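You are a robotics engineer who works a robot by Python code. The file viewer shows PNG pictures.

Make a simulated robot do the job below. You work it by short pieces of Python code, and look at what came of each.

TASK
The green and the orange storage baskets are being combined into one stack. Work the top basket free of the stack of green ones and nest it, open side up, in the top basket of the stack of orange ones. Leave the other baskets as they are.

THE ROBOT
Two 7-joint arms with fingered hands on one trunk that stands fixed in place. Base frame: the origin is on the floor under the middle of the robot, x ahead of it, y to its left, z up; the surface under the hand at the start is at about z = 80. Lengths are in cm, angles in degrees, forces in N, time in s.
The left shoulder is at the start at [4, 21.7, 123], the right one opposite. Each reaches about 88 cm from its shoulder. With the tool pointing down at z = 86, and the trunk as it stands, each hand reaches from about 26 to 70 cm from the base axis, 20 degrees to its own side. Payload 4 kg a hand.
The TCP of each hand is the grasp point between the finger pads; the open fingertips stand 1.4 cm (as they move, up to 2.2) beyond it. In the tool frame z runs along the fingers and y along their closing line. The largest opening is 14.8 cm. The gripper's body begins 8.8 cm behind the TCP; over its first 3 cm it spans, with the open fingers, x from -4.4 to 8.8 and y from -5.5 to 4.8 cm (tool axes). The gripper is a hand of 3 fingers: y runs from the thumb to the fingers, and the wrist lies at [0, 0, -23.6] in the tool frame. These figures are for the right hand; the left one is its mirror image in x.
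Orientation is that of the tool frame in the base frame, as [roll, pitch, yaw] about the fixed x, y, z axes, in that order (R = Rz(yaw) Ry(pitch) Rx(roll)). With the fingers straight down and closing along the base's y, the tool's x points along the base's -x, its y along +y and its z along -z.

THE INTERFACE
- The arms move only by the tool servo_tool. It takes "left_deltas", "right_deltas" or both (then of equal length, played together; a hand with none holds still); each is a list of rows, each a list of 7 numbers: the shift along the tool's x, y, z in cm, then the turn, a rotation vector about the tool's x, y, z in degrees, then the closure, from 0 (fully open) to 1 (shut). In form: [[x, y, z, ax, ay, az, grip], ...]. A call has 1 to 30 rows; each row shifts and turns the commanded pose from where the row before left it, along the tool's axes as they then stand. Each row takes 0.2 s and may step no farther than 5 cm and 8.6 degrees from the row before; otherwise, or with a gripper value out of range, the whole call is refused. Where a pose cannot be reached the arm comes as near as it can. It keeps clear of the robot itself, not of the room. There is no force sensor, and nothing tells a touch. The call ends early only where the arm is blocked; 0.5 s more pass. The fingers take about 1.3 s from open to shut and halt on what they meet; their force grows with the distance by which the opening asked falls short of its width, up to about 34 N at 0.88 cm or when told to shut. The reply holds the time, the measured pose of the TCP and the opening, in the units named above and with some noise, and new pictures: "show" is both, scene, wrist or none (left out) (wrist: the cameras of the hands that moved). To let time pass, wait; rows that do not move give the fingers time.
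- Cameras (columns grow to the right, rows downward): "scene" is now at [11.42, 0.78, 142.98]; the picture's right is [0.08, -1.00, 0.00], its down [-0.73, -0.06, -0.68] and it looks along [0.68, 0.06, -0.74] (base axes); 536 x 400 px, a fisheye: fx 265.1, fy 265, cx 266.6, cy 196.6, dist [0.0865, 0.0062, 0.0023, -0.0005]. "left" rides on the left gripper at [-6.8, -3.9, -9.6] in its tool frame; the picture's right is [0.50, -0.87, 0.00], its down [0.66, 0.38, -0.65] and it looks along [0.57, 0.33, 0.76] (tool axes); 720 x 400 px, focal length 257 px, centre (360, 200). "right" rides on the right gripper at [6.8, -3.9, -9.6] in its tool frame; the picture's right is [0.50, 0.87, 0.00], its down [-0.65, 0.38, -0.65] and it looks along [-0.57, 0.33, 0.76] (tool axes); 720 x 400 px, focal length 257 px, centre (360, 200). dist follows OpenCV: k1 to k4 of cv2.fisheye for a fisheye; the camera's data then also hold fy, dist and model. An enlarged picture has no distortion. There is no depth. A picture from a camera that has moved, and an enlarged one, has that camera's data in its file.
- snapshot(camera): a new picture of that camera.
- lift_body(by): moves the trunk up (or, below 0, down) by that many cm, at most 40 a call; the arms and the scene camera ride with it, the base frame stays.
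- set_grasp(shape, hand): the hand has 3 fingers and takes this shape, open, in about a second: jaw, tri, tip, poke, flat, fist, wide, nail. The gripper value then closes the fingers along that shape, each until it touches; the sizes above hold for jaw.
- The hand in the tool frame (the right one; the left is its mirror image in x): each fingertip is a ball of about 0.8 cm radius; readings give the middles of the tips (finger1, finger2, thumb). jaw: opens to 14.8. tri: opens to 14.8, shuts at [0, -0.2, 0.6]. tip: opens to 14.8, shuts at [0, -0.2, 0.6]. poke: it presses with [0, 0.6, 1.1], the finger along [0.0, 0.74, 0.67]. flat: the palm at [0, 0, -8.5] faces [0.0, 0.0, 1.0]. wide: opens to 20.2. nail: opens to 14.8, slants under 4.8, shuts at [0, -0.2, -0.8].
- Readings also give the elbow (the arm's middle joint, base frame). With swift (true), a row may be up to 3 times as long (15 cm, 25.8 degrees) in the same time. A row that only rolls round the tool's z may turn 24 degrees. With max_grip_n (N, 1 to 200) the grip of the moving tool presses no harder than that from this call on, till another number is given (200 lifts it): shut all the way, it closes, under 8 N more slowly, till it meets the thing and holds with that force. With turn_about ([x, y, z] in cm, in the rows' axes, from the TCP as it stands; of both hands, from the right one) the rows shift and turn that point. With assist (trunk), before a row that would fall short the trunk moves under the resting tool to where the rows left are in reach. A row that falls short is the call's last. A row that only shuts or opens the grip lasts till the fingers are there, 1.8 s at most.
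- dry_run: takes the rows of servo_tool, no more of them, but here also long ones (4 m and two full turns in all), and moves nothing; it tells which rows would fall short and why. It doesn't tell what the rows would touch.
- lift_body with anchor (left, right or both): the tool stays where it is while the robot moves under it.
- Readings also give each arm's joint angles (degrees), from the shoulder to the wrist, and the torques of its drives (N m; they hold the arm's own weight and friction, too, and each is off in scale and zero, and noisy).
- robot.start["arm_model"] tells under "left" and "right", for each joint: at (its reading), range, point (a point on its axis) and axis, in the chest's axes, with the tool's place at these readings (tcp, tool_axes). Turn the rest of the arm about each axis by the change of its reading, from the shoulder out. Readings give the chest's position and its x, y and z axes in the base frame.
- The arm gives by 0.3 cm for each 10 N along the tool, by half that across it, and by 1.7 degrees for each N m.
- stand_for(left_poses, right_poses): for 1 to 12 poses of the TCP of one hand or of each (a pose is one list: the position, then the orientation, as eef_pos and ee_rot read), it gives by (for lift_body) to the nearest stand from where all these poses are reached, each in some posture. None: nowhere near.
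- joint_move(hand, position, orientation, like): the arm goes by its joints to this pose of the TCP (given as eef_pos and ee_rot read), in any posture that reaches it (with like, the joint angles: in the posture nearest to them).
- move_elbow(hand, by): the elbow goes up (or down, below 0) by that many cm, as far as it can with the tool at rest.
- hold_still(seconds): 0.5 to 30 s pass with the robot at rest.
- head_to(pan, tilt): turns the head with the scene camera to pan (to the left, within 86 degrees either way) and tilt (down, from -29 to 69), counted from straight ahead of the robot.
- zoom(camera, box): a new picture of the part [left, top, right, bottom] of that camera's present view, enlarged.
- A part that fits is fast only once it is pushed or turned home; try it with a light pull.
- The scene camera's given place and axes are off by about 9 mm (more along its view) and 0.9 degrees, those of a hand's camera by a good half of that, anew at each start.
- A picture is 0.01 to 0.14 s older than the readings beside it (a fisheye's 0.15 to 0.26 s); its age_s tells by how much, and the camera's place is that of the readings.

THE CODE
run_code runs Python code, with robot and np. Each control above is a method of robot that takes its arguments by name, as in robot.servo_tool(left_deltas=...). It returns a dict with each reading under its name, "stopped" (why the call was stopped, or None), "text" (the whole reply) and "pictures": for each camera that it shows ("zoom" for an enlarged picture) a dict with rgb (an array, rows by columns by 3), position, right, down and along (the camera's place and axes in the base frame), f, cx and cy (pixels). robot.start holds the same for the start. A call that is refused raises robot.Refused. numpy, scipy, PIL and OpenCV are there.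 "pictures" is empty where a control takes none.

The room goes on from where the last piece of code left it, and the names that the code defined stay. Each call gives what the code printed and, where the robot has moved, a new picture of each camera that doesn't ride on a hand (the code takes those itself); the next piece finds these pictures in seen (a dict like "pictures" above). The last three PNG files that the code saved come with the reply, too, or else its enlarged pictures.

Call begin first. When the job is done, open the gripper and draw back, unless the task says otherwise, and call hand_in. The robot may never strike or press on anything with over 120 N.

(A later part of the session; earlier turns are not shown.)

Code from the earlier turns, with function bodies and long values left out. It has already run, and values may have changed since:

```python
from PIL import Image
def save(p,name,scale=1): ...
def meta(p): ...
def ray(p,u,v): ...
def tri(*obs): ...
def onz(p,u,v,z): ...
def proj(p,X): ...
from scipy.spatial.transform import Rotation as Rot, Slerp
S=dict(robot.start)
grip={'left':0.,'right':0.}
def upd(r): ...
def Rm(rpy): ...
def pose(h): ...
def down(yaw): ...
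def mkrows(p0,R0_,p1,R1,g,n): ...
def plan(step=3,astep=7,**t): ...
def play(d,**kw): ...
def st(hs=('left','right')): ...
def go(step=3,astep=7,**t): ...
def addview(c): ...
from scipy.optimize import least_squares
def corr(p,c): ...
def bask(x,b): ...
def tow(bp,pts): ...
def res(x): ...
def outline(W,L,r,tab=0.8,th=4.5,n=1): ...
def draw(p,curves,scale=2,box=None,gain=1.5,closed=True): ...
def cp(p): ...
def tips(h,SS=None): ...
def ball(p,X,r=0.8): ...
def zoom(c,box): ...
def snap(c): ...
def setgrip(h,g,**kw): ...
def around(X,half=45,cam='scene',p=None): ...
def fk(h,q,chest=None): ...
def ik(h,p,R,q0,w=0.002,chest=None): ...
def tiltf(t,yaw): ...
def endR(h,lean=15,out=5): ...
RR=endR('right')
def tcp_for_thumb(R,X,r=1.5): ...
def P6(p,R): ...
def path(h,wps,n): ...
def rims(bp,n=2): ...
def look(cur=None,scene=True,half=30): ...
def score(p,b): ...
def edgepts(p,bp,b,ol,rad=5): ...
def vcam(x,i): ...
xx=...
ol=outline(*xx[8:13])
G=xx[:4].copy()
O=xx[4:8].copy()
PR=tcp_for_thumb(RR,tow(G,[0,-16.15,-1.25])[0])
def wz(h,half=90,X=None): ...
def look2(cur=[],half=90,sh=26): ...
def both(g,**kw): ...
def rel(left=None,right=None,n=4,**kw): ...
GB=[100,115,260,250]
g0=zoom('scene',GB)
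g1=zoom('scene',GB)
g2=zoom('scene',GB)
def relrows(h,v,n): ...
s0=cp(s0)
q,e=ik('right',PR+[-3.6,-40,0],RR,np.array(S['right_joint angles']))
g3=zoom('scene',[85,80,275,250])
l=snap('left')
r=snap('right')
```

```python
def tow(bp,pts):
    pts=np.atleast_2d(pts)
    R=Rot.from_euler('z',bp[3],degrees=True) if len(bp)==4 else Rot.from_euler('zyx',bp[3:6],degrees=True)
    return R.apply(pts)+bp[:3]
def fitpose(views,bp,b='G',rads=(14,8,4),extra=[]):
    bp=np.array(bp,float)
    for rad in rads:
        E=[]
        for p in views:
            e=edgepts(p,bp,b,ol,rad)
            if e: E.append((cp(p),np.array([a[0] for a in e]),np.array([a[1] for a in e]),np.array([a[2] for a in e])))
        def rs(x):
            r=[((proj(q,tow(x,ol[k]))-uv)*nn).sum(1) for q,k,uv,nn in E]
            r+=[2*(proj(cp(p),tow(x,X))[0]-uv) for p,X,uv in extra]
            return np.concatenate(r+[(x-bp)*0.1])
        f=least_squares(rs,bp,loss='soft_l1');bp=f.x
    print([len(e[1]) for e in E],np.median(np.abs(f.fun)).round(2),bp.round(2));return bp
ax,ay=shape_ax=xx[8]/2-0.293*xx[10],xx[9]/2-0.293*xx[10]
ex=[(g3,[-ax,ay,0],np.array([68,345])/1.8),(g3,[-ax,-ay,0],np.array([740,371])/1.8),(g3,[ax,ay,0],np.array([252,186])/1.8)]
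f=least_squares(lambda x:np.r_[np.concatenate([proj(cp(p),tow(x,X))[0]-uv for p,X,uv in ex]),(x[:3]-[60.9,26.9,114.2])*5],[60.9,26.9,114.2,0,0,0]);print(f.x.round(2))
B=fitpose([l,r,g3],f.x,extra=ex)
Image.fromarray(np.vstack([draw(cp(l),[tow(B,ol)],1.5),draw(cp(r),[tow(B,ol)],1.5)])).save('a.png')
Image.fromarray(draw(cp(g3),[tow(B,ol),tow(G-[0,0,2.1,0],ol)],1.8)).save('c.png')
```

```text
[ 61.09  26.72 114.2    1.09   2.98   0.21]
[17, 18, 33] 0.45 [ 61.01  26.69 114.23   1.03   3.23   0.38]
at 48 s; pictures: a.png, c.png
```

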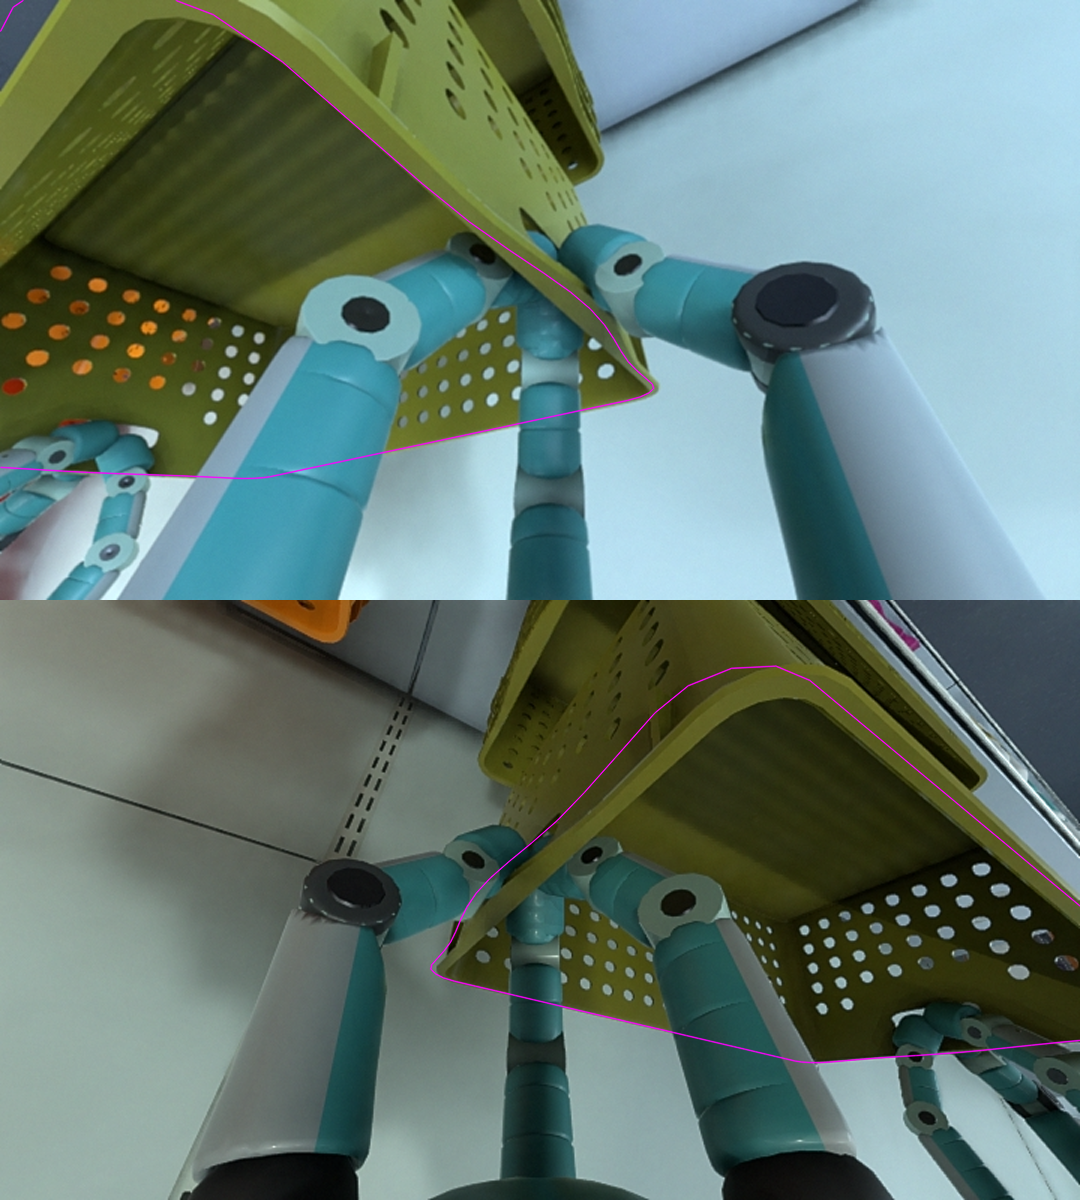

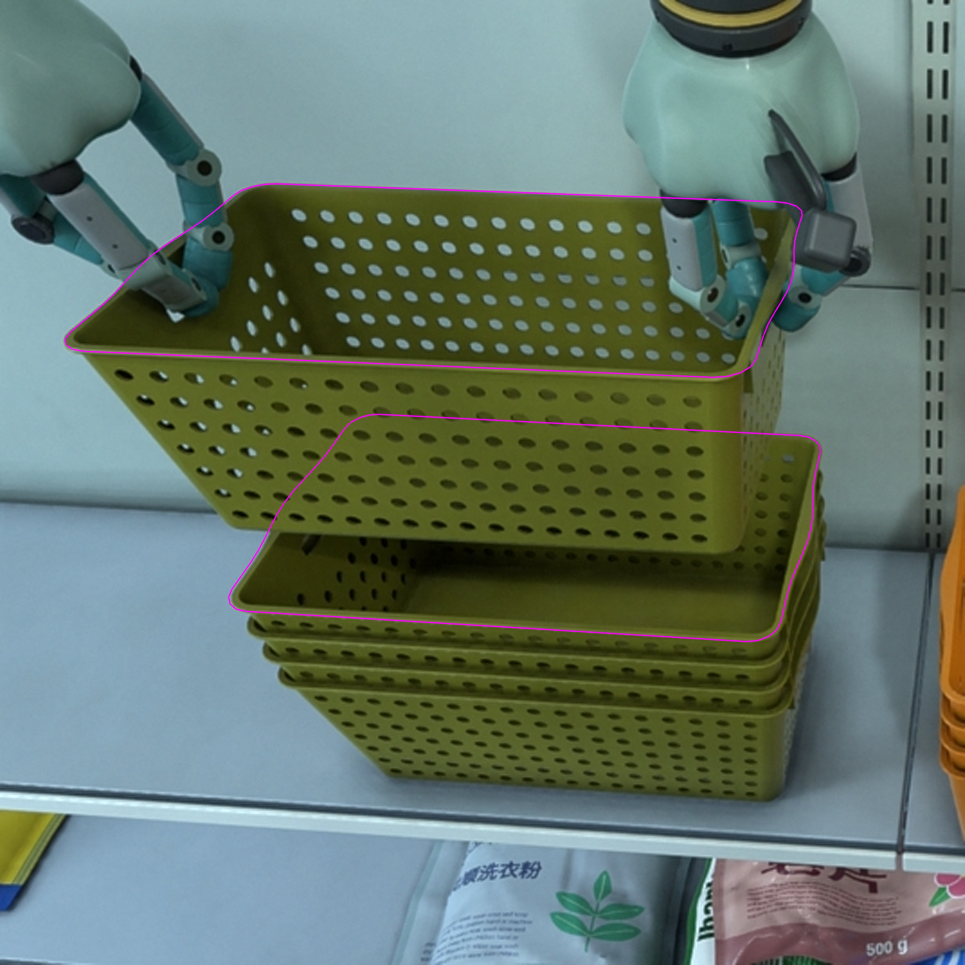

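```python
def rigid(shift,rotv=[0,0,0],c=None,n=6,smooth=True,dry=False):
    c=(pose('left')[0]+pose('right')[0])/2 if c is None else np.array(c)
    s=np.linspace(0,1,n+1)
    if smooth: s=0.5-0.5*np.cos(np.pi*s)
    d={}
    for h in grip:
        p0,R0_=pose(h);rows=[];p,R=p0,R0_
        for t in s[1:]:
            Q=Rot.from_rotvec(np.radians(rotv)*t);pn=c+Q.apply(p0-c)+np.array(shift)*t;Rn=Q*R0_
            rows.append([float(a) for a in(*R.inv().apply(pn-p),*(R.inv()*Rn).as_rotvec(degrees=True),grip[h])]);p,R=pn,Rn
        d[h+'_deltas']=rows
    if dry: print(robot.dry_run(**d)['text']);return
    r=play(d)
    for h in grip: print(h,S[h+'_eef_pos'],S[h+'_ee_rot'],S[h+'_finger_gap'],S[h+'_fingertips'],S[h+'_joint torques'][:4],S[h+'_elbow'])
rigid([-3.6,0,0],[0,-3,0],n=8)
rigid([0,-40,0],n=30)
def views3(box):
    return snap('left'),snap('right'),zoom('scene',box)
l,r,g=views3([245,85,435,260])
B2=B+[-3.6,-39.8,0,0,-3,0]
Image.fromarray(np.vstack([draw(cp(l),[tow(B2,ol),tow(O,ol)],1.5),draw(cp(r),[tow(B2,ol),tow(O,ol)],1.5)])).save('a.png')
Image.fromarray(draw(cp(g),[tow(B2,ol),tow(O,ol)],1.8)).save('c.png')
```

```text
left [57.21, 41.65, 113.22] [174.9, -17.7, 1.4] 0.75 [[-0.42, 0.16, 0.47], [0.63, 0.27, 0.5], [-0.02, -1.16, 0.41]] [15.56, -0.67, 6.26, -0.44] [24.82, 51.69, 126.64]
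right [57.18, 12.47, 113.28] [175.0, 17.5, 179.0] 0.64 [[0.44, 0.19, 0.4], [-0.54, 0.15, 0.55], [0.02, -1.34, 0.44]] [18.91, 3.65, 5.54, -1.27] [38.66, -15.21, 132.73]
left [57.05, 1.26, 113.55] [174.7, -17.7, 1.2] 0.57 [[-0.42, 0.16, 0.47], [0.44, 0.14, 0.49], [0.09, -1.02, 0.44]] [19.77, 1.43, 5.91, -1.58] [39.51, 28.56, 128.21]
right [57.05, -27.84, 113.05] [174.9, 17.4, 179.1] 0.61 [[0.44, 0.19, 0.4], [-0.54, 0.15, 0.55], [0.08, -1.21, 0.48]] [16.55, -0.44, 5.65, -1.36] [28.54, -48.04, 130.71]
at 56 s; pictures: scene, a.png, c.png
```

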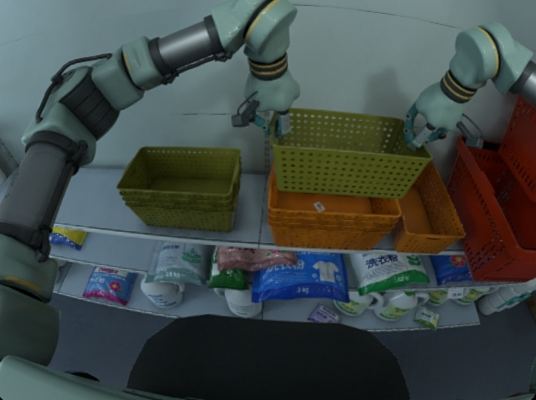

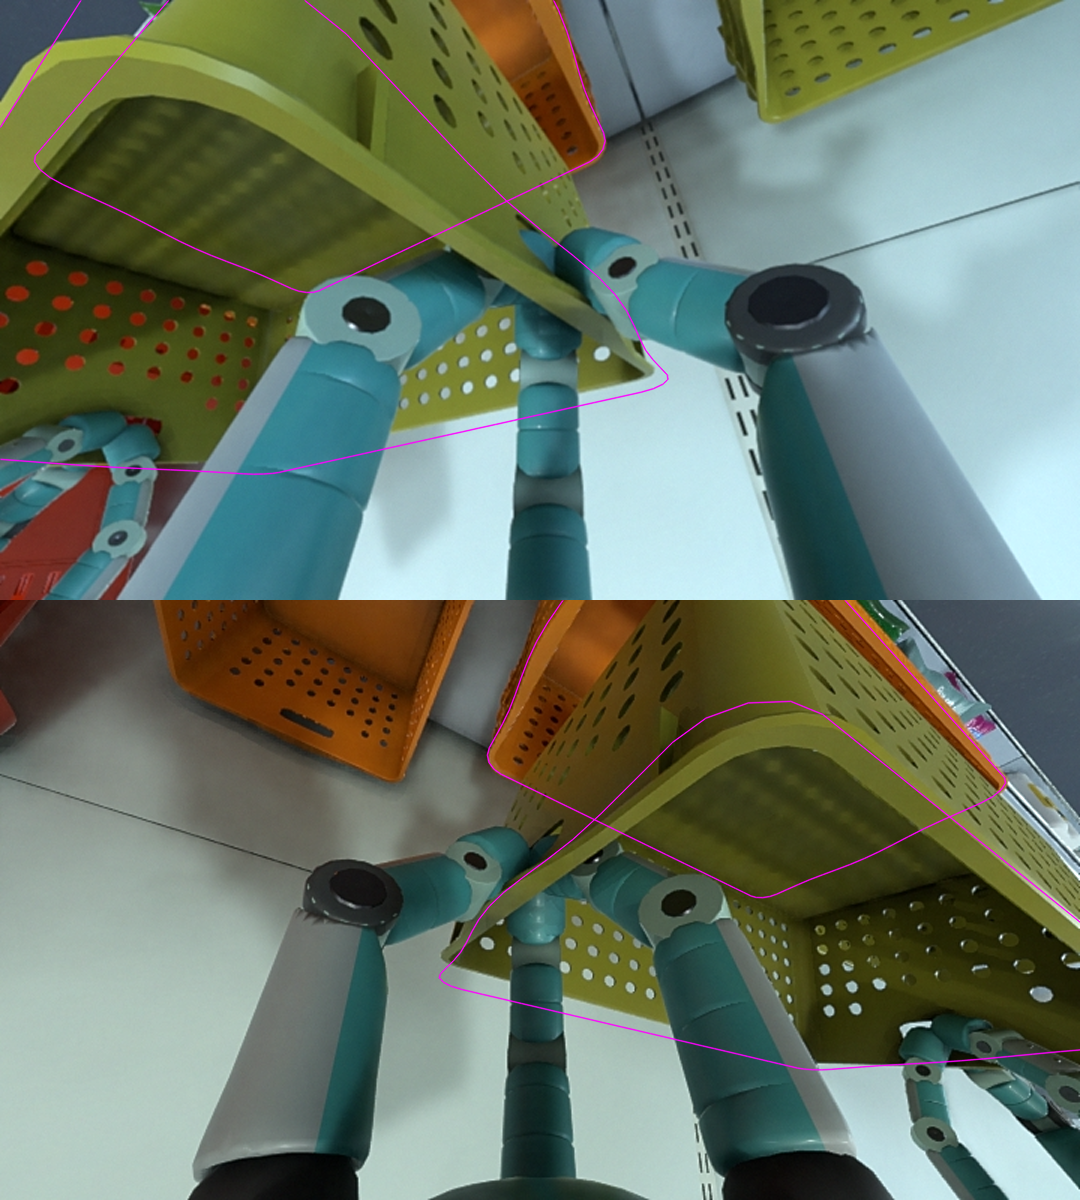

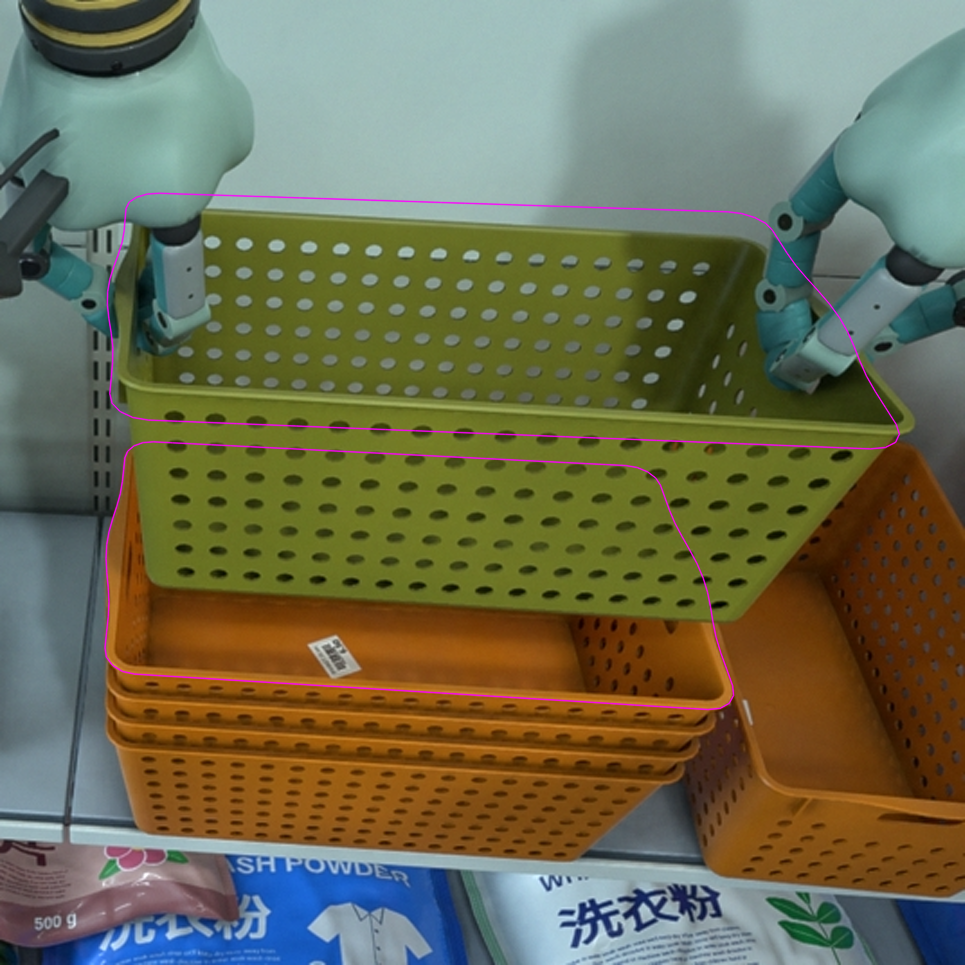

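```python
def corners_fit(p,pix,guess,sc=1.8):
    ex=[(p,[sx*ax,sy*ay,0],np.array(uv)/sc) for (sx,sy),uv in pix.items()]
    f=least_squares(lambda x:np.r_[np.concatenate([proj(cp(p),tow(x,X))[0]-uv for p,X,uv in ex]),(x[:3]-guess[:3])*3],guess);return f.x,ex
b0,ex=corners_fit(g,{(-1,1):(125,381),(-1,-1):(912,425),(1,-1):(752,241)},B2);print(b0.round(2))
B2=fitpose([l,r,g],b0,extra=ex,rads=(8,5,4))
upd(robot.hold_still(seconds=1.0))
l,r,g_=views3([245,85,435,260])
B3=fitpose([l,r,g_],B2,rads=(5,4))
Image.fromarray(np.vstack([draw(cp(l),[tow(B2,ol)],1.5),draw(cp(r),[tow(B2,ol)],1.5)])).save('a.png')
Image.fromarray(draw(cp(g_),[tow(B2,ol)],1.8)).save('c.png')
a=wz('left',60);b=wz('right',60)
Image.fromarray(np.hstack([draw(a,[],1),draw(b,[],1)])).save('b.png')
```

```text
[ 57.43 -13.36 114.28   0.45   7.11   1.1 ]
[16, 18, 38] 0.48 [ 57.35 -13.36 114.37   0.6    6.73   1.35]
[17, 18, 38] 0.39 [ 57.23 -13.49 114.38   0.07   6.42   1.24]
at 57 s; pictures: scene, a.png, c.png, b.png
```

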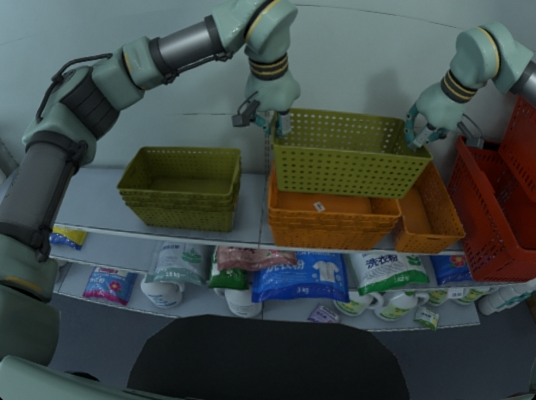

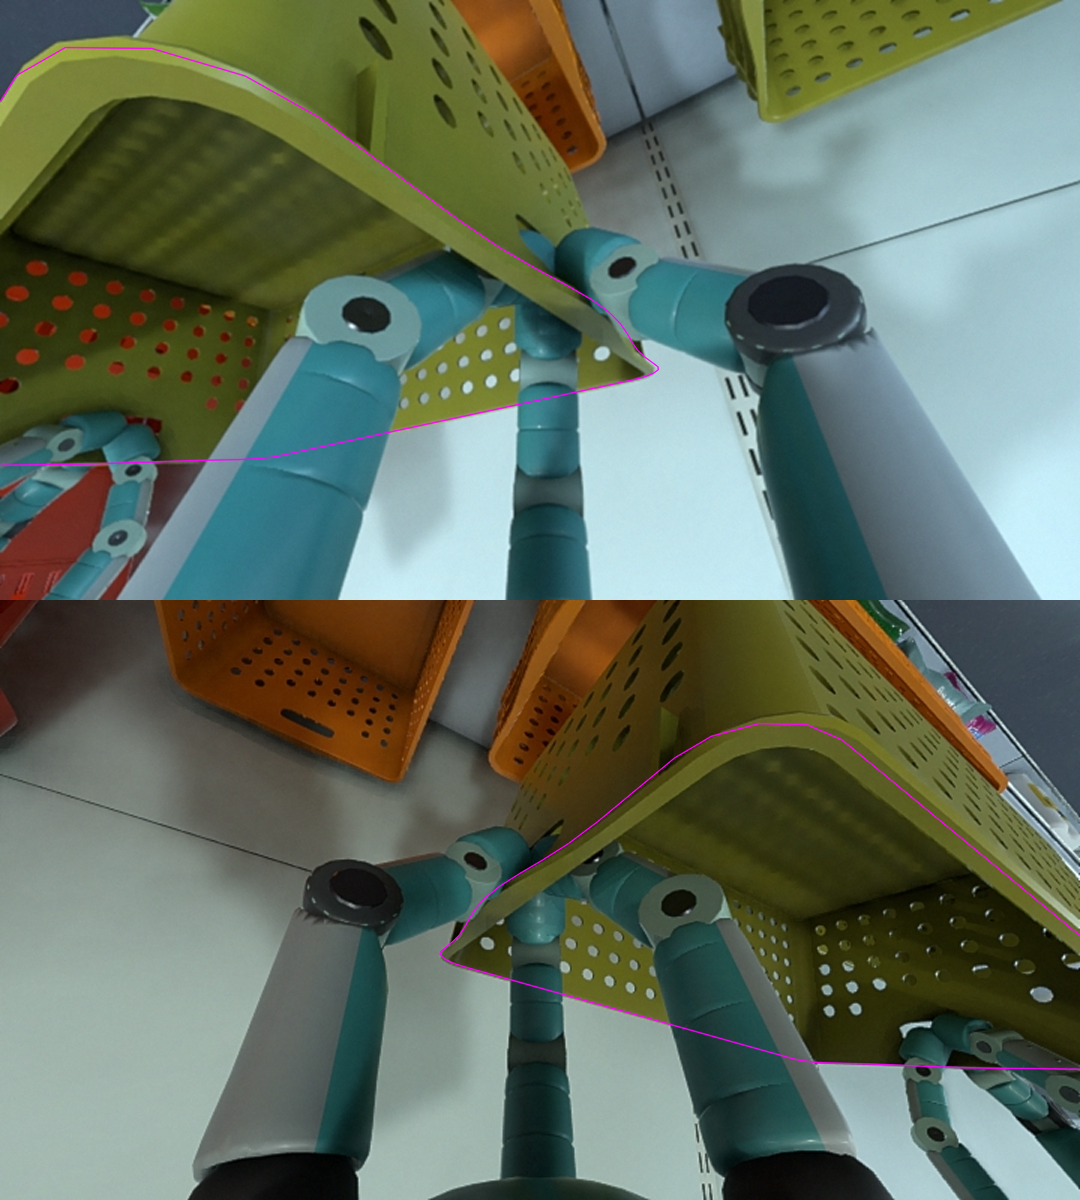

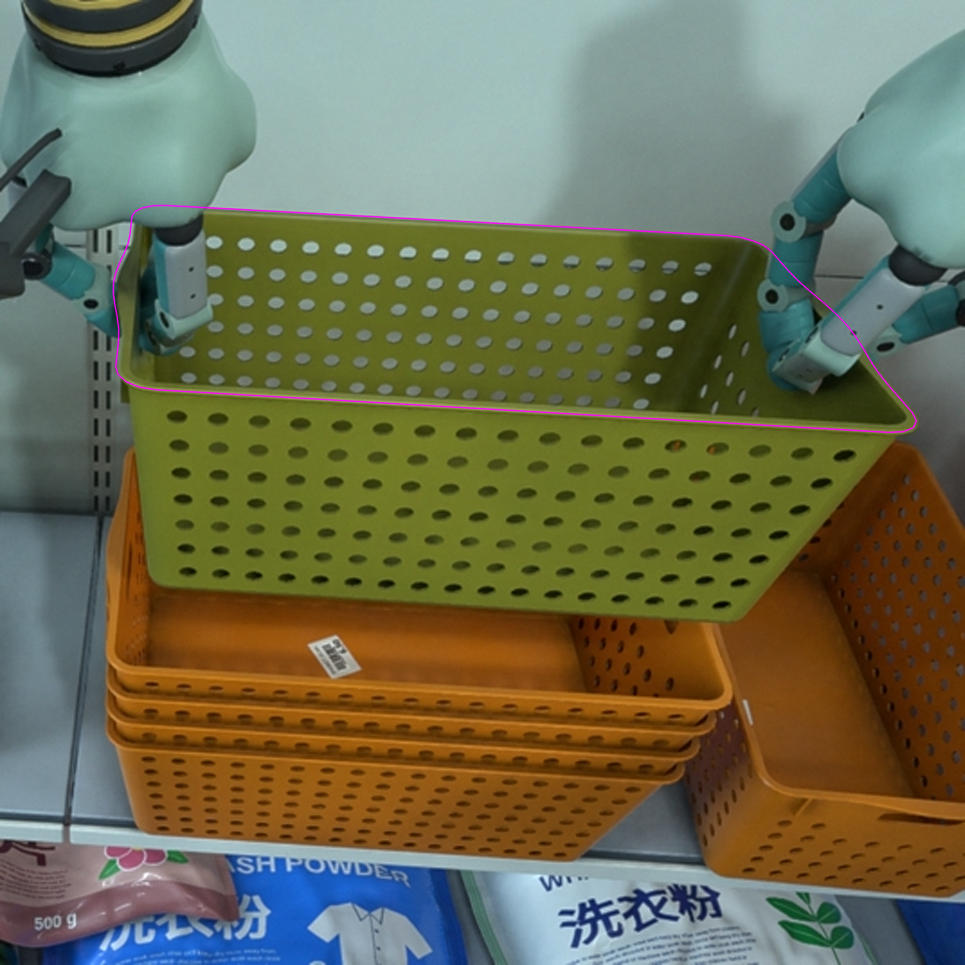

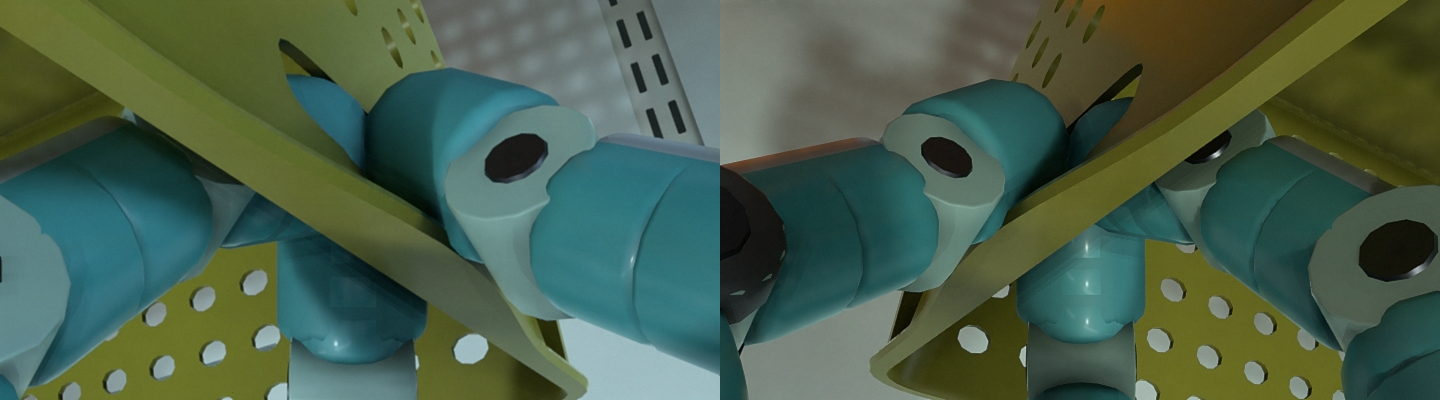

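```python
Bm=(B2+B3)/2
sh=np.array([O[0]-Bm[0],O[1]-Bm[1],-2.0]);rv=[-1.2,-6.5,-0.5]
rigid(sh,rv,c=Bm[:3],n=10,dry=True)
rigid(sh,rv,c=Bm[:3],n=10)
l,r,g=views3([245,85,435,260])
B4=fitpose([l,r,g],np.r_[Bm[:3]+sh,-0.2,0,0],rads=(10,6,4))
def show(Bp):
    cur=[tow(Bp,ol),tow(O,ol)]
    Image.fromarray(np.vstack([draw(cp(l),cur,1.5),draw(cp(r),cur,1.5)])).save('a.png')
    Image.fromarray(draw(cp(g),cur,1.8)).save('c.png')
show(B4)
```

```text
every row is in reach
left fingertips at the last pose, as now bent (base frame): [[57.0, 1.6, 110.5], [57.9, 1.6, 111.0], [57.5, 2.8, 110.7]]
right fingertips at the last pose, as now bent (base frame): [[57.0, -27.0, 110.8], [57.9, -27.1, 111.2], [57.4, -28.5, 110.9]]
left [57.27, 1.64, 111.13] [173.4, -24.5, 1.0] 0.6 [[-0.42, 0.16, 0.47], [0.54, 0.22, 0.53], [0.09, -1.02, 0.44]] [18.63, 2.45, 6.42, -1.06] [39.43, 30.31, 125.67]
right [57.1, -27.58, 111.47] [176.0, 24.2, 179.0] 0.59 [[0.44, 0.19, 0.4], [-0.54, 0.15, 0.55], [-0.01, -1.09, 0.42]] [15.24, 0.86, 6.19, -0.86] [27.87, -48.86, 128.94]
[14, 18, 37] 0.17 [ 57.64 -13.1  112.35  -0.06   3.59  -0.36]
at 60 s; pictures: scene, a.png, c.png
```

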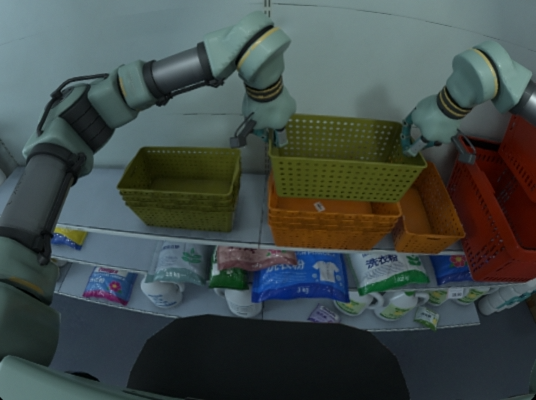

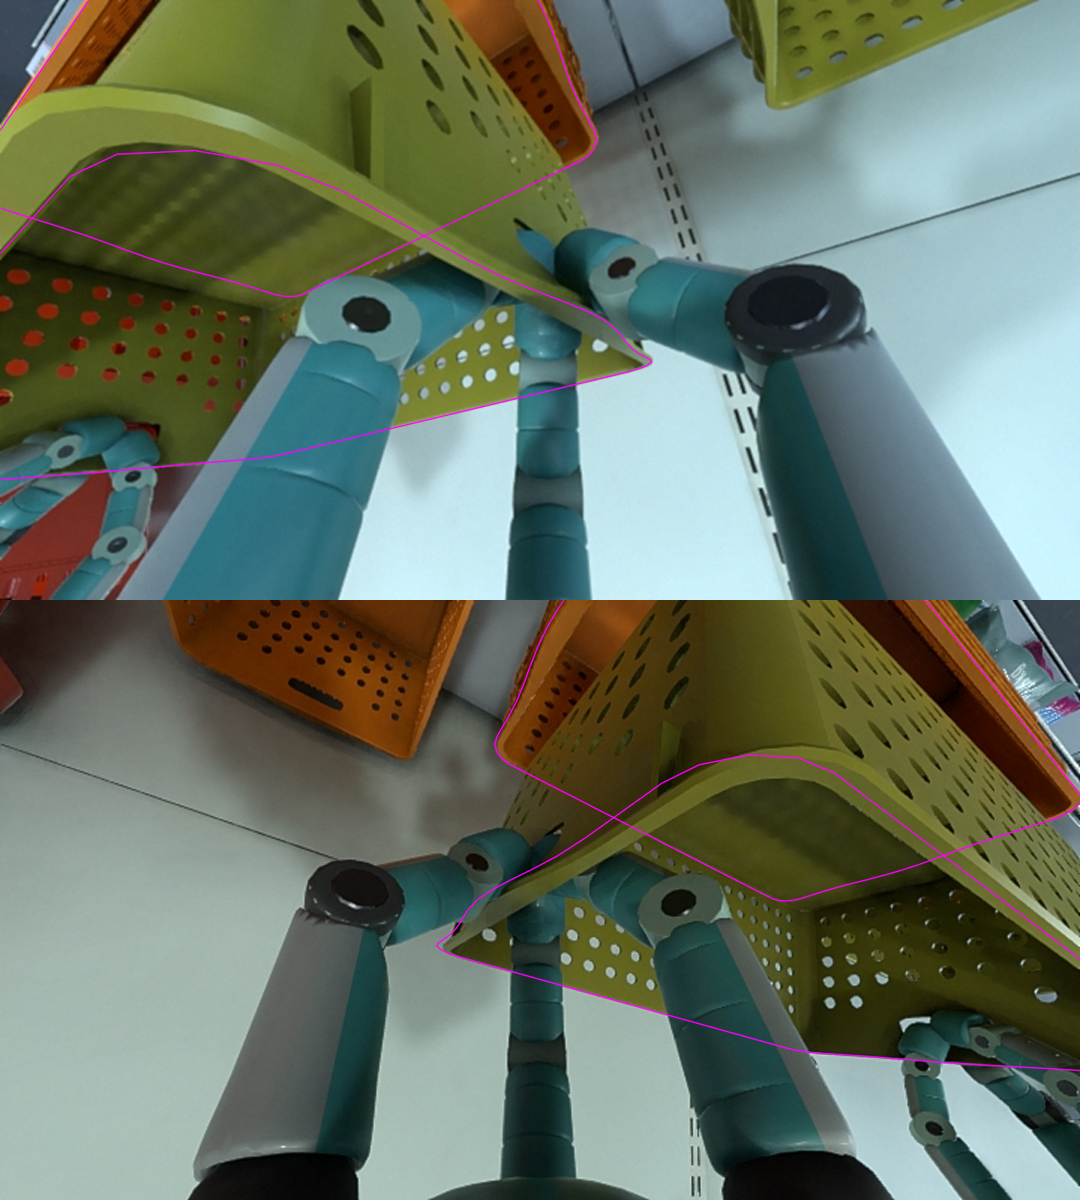

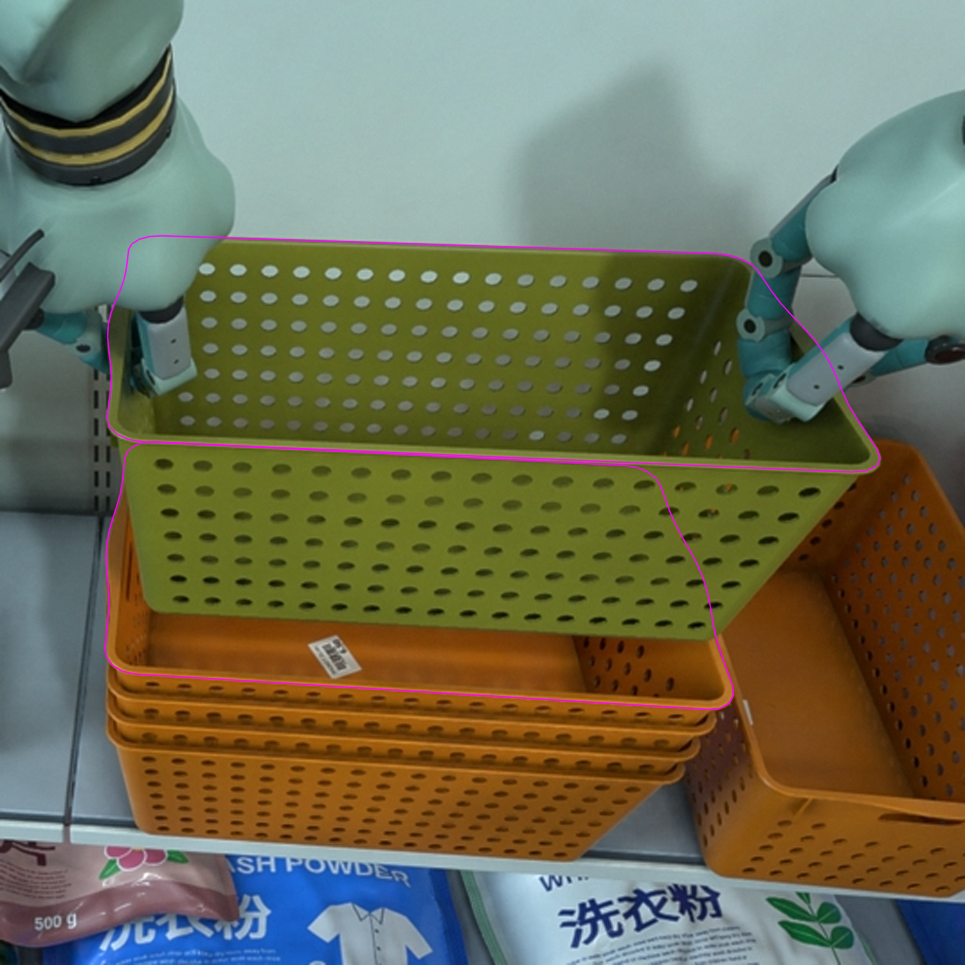

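```python
rigid([0.1,0,-6.5],n=14)
l,r,g=views3([245,85,435,260])
B5=fitpose([l,r,g],B4+[0.1,0,-6.5,0,0,0],rads=(8,6,4))
O5=fitpose([l,r,g],np.r_[O,0,0],b='O',rads=(4,))
show(B5)
```

```text
left [57.33, 1.84, 104.77] [173.4, -24.5, 1.0] 0.6 [[-0.42, 0.16, 0.47], [0.57, 0.17, 0.59], [0.09, -1.02, 0.44]] [19.02, 0.61, 6.73, -0.18] [39.54, 31.12, 122.11]
right [57.17, -27.09, 105.01] [176.0, 24.2, 179.0] 0.59 [[0.51, 0.21, 0.51], [-0.54, 0.15, 0.55], [-0.01, -1.09, 0.42]] [15.87, -0.59, 6.56, 0.03] [28.12, -49.16, 125.71]
code15:24: RuntimeWarning: invalid value encountered in scalar divide
  j=g.argmax();w=np.clip(g[max(j-5,0):j+6],0,None);s0=(w@s[max(j-5,0):j+6])/w.sum()
Traceback (most recent call last):
  File "code25", line 4, in <module>
    B5=fitpose([l,r,g],B4+[0.1,0,-6.5,0,0,0],rads=(8,6,4))
  File "code21", line 17, in fitpose
    f=least_squares(rs,bp,loss='soft_l1');bp=f.x
ValueError: Residuals are not finite in the initial point.
at 64 s; pictures: scene, 136_zoom.png
```

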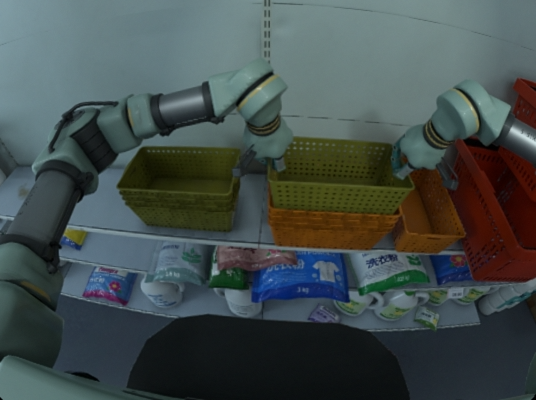

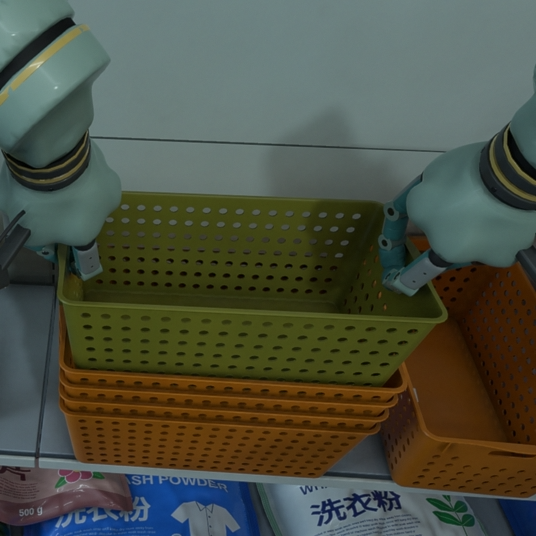

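```python
_ep=edgepts
def edgepts(*a,**k):
    with np.errstate(all='ignore'):
        return [e for e in _ep(*a,**k) if np.isfinite(e[1]).all()]
B5=fitpose([l,r,g],B4+[0.1,0.3,-6.5,0,0,0],rads=(8,6,4))
show(B5);print(S['chest position'])
```

```text
[15, 19, 33] 0.24 [ 57.64 -12.87 105.92  -0.06   4.79  -0.22]
[0.7, -0.17, 123.05]
at 64 s; pictures: a.png, c.png
```

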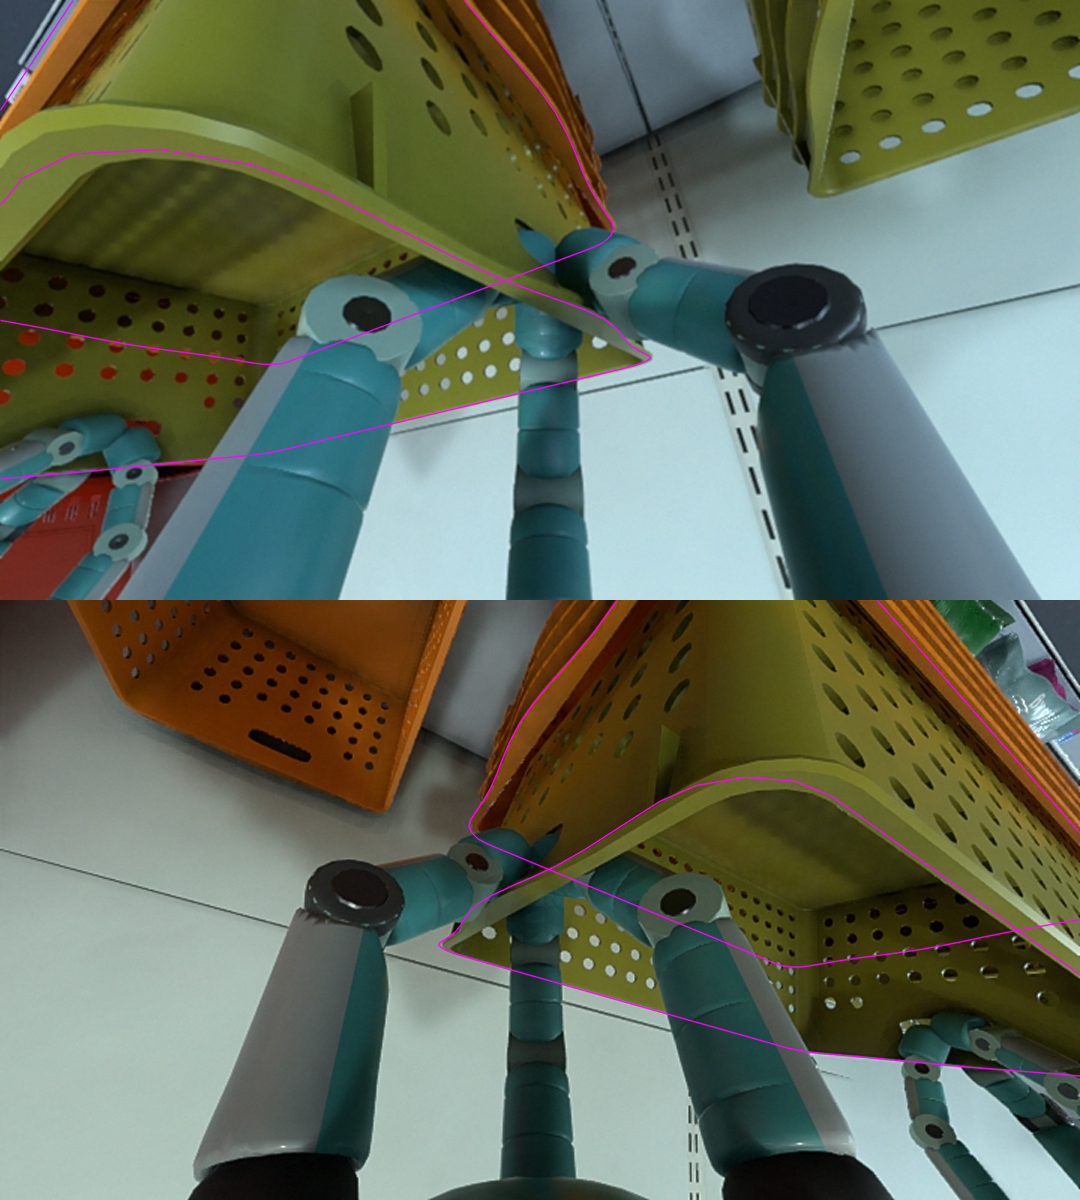

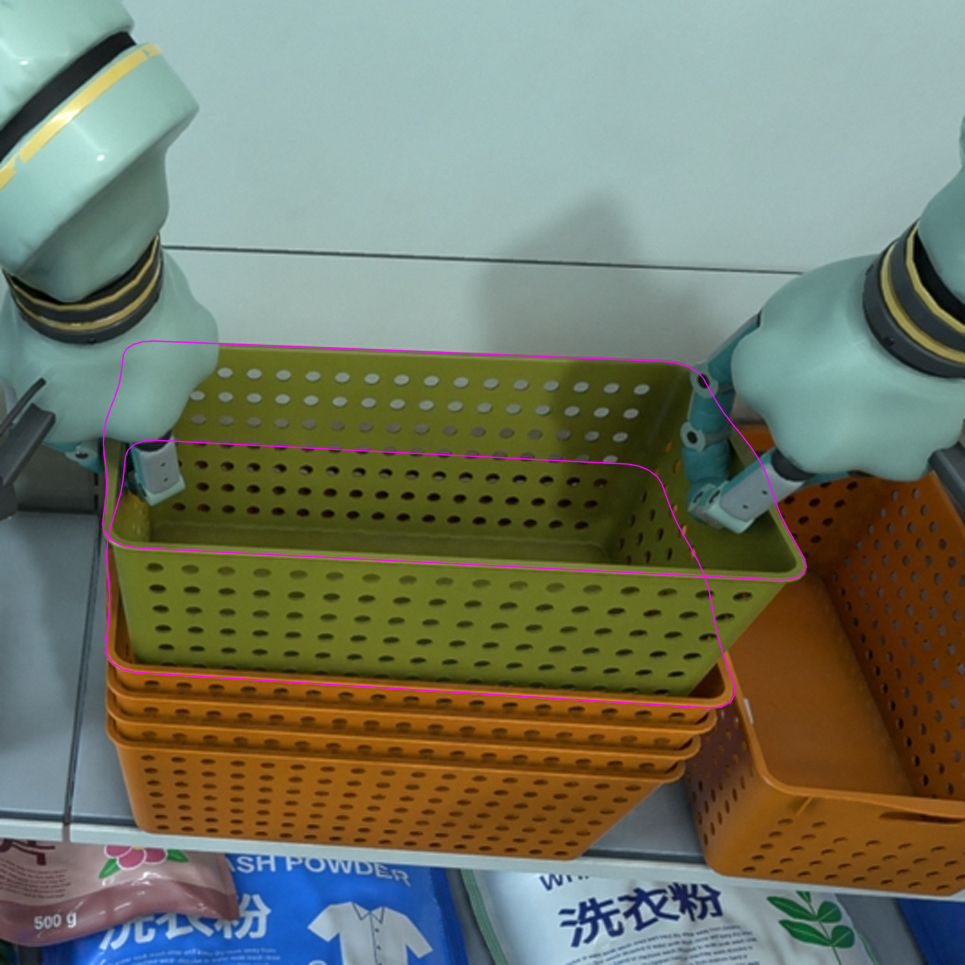

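```python
both(1.0,max_grip_n=7)
rigid([0,-0.15,-3.0],[0,-1.5,0],n=10)
l,r,g=views3([245,85,435,260])
B6=fitpose([l,r,g],B5+[0,-0.15,-3,0,-2,0],rads=(8,6,4))
show(B6)
```

```text
left 0.56 [[-0.58, 0.21, 0.58], [0.67, 0.21, 0.52], [0.02, -1.09, 0.39]] [[57.03, 1.52, 104.03], [58.14, 1.55, 104.6], [57.53, 2.84, 104.31]] [19.38, 0.08, 6.52, -0.54, -0.62, -0.22, -0.02]
right 0.57 [[0.51, 0.21, 0.51], [-0.54, 0.15, 0.55], [0.02, -1.18, 0.46]] [[56.9, -26.85, 104.34], [57.88, -26.92, 104.73], [57.34, -28.25, 104.5]] [16.4, -0.32, 6.16, 0.12, -0.78, -0.24, 0.04]
left [57.31, 1.65, 101.59] [173.3, -26.1, 1.3] 0.45 [[-0.58, 0.21, 0.58], [0.63, 0.23, 0.55], [0.04, -1.13, 0.46]] [18.26, 1.42, 6.29, -0.63] [38.95, 31.54, 119.61]
right [57.24, -27.33, 102.02] [175.8, 25.3, 178.5] 0.52 [[0.45, 0.16, 0.6], [-0.54, 0.15, 0.55], [0.02, -1.18, 0.46]] [15.2, 1.05, 6.28, -0.43] [27.8, -49.46, 123.92]
[15, 20, 35] 0.17 [ 57.66 -12.96 102.88   0.07   3.54  -0.52]
at 67 s; pictures: scene, a.png, c.png
```

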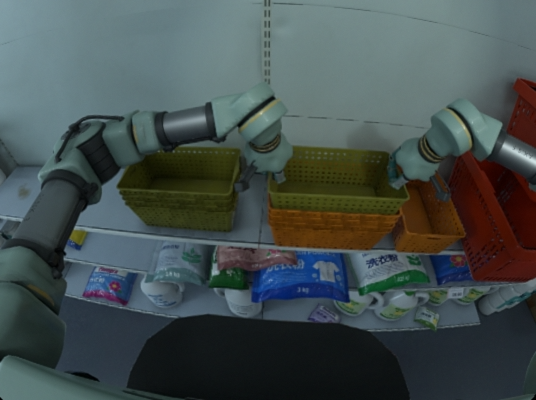

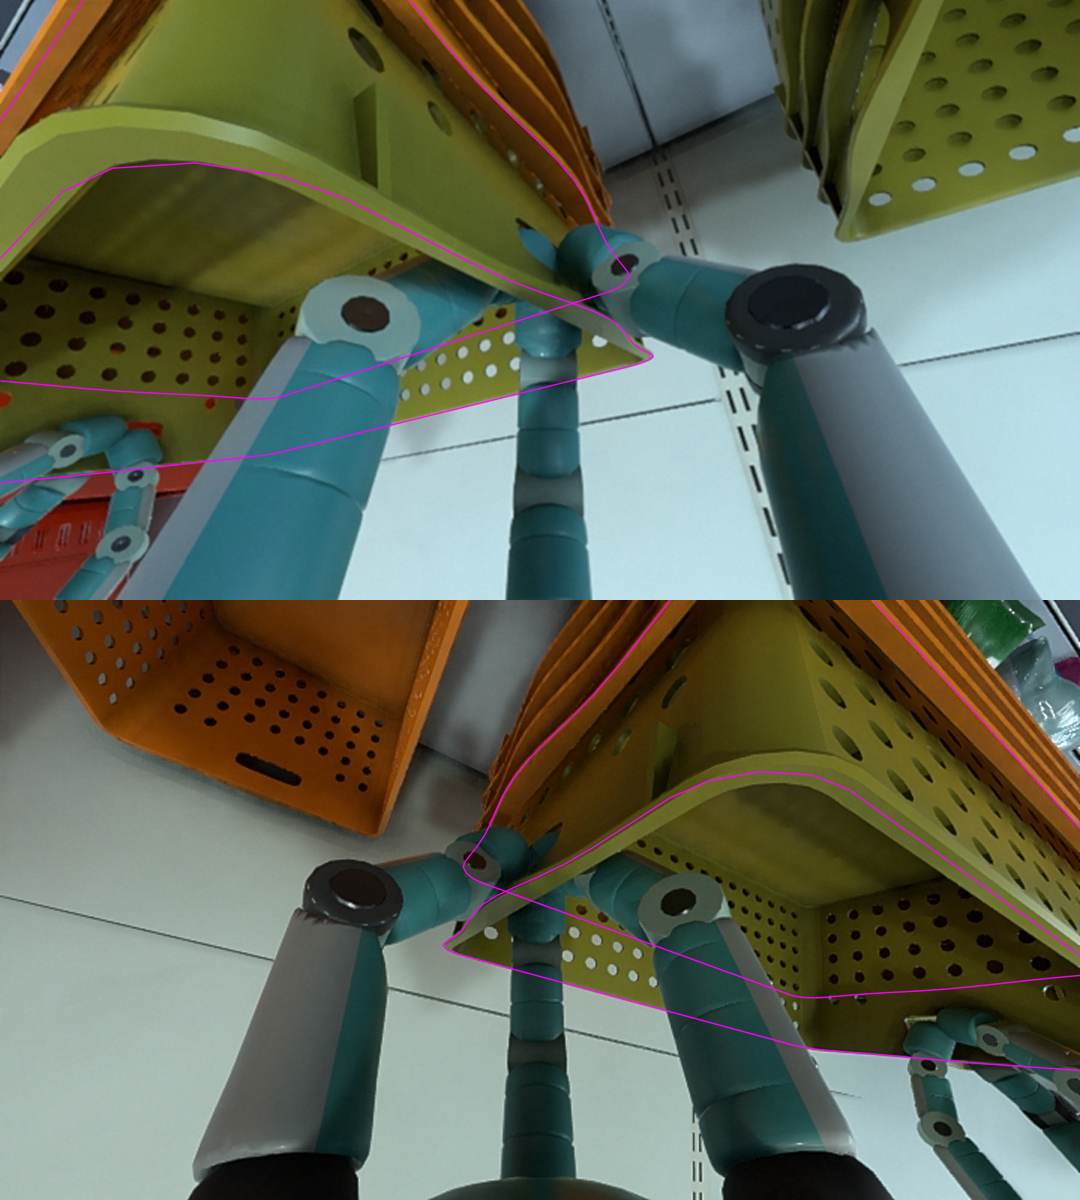

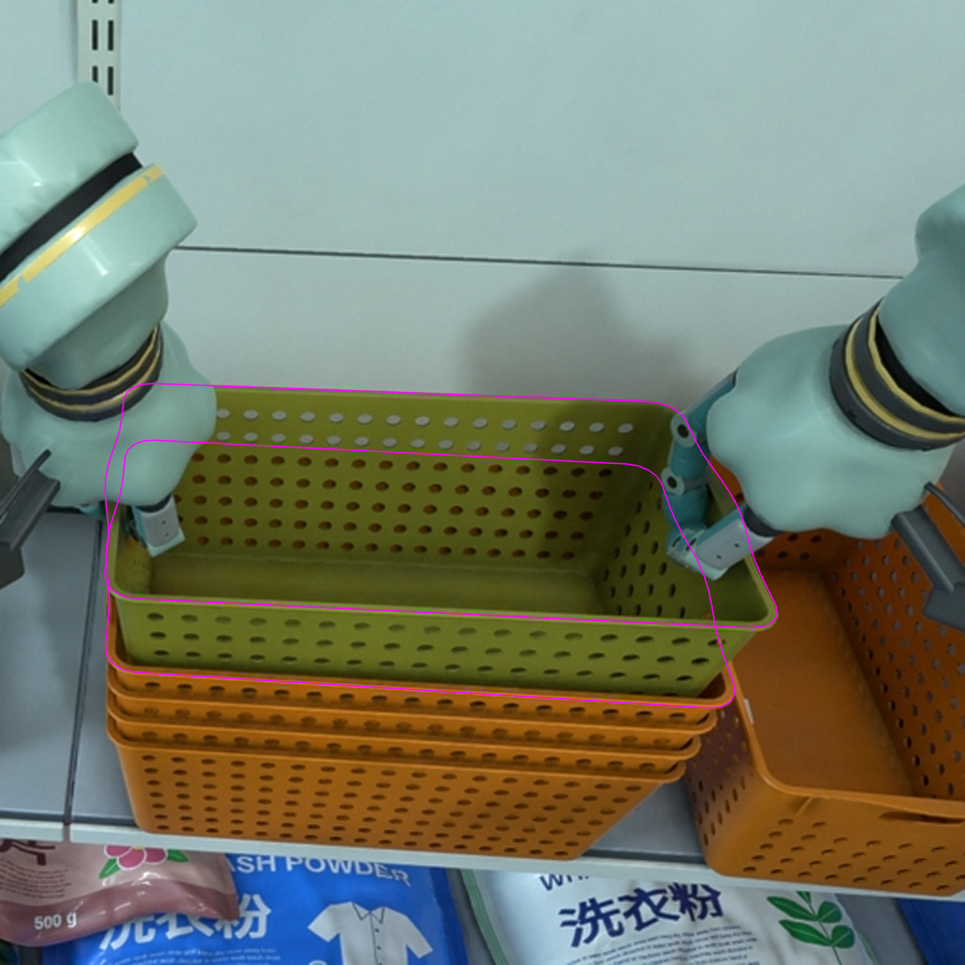

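```python
print(tips('left').round(2),tips('right').round(2))
rel([-0.1,0,-1.85],[-0.1,0,-2.1],8)
print(tips('left').round(2),tips('right').round(2))
l,r,g=views3([245,85,435,260])
B7=fitpose([l,r,g],B6+[-0.1,0,-2,0,-1.5,0.4],rads=(8,6,4))
show(B7)
a=wz('left',70);b=wz('right',70)
Image.fromarray(np.hstack([draw(a,[],1),draw(b,[],1)])).save('b.png')
```

```text
[[ 57.04   1.37 100.84]
 [ 58.11   1.38 101.4 ]
 [ 57.58   2.73 101.08]] [[ 57.09 -27.12 101.3 ]
 [ 57.96 -27.16 101.76]
 [ 57.42 -28.48 101.52]]
left [57.17, 1.69, 99.85] [173.3, -26.1, 1.2] 0.45 [[-0.58, 0.21, 0.58], [0.63, 0.23, 0.55], [0.04, -1.13, 0.46]] [18.02, 1.33, 6.38, 0.06]
right [57.29, -27.36, 99.97] [175.8, 25.5, 178.5] 0.56 [[0.45, 0.16, 0.6], [-0.54, 0.15, 0.55], [0.0, -1.3, 0.56]] [15.29, 1.88, 6.37, 0.59]
[[56.9   1.41 99.1 ]
 [57.97  1.41 99.66]
 [57.44  2.76 99.34]] [[ 57.14 -27.15  99.25]
 [ 58.01 -27.19  99.72]
 [ 57.54 -28.62  99.38]]
[14, 19, 37] 0.19 [ 57.55 -12.96 101.     0.4    1.74   0.15]
at 69 s; pictures: scene, a.png, c.png, b.png
```

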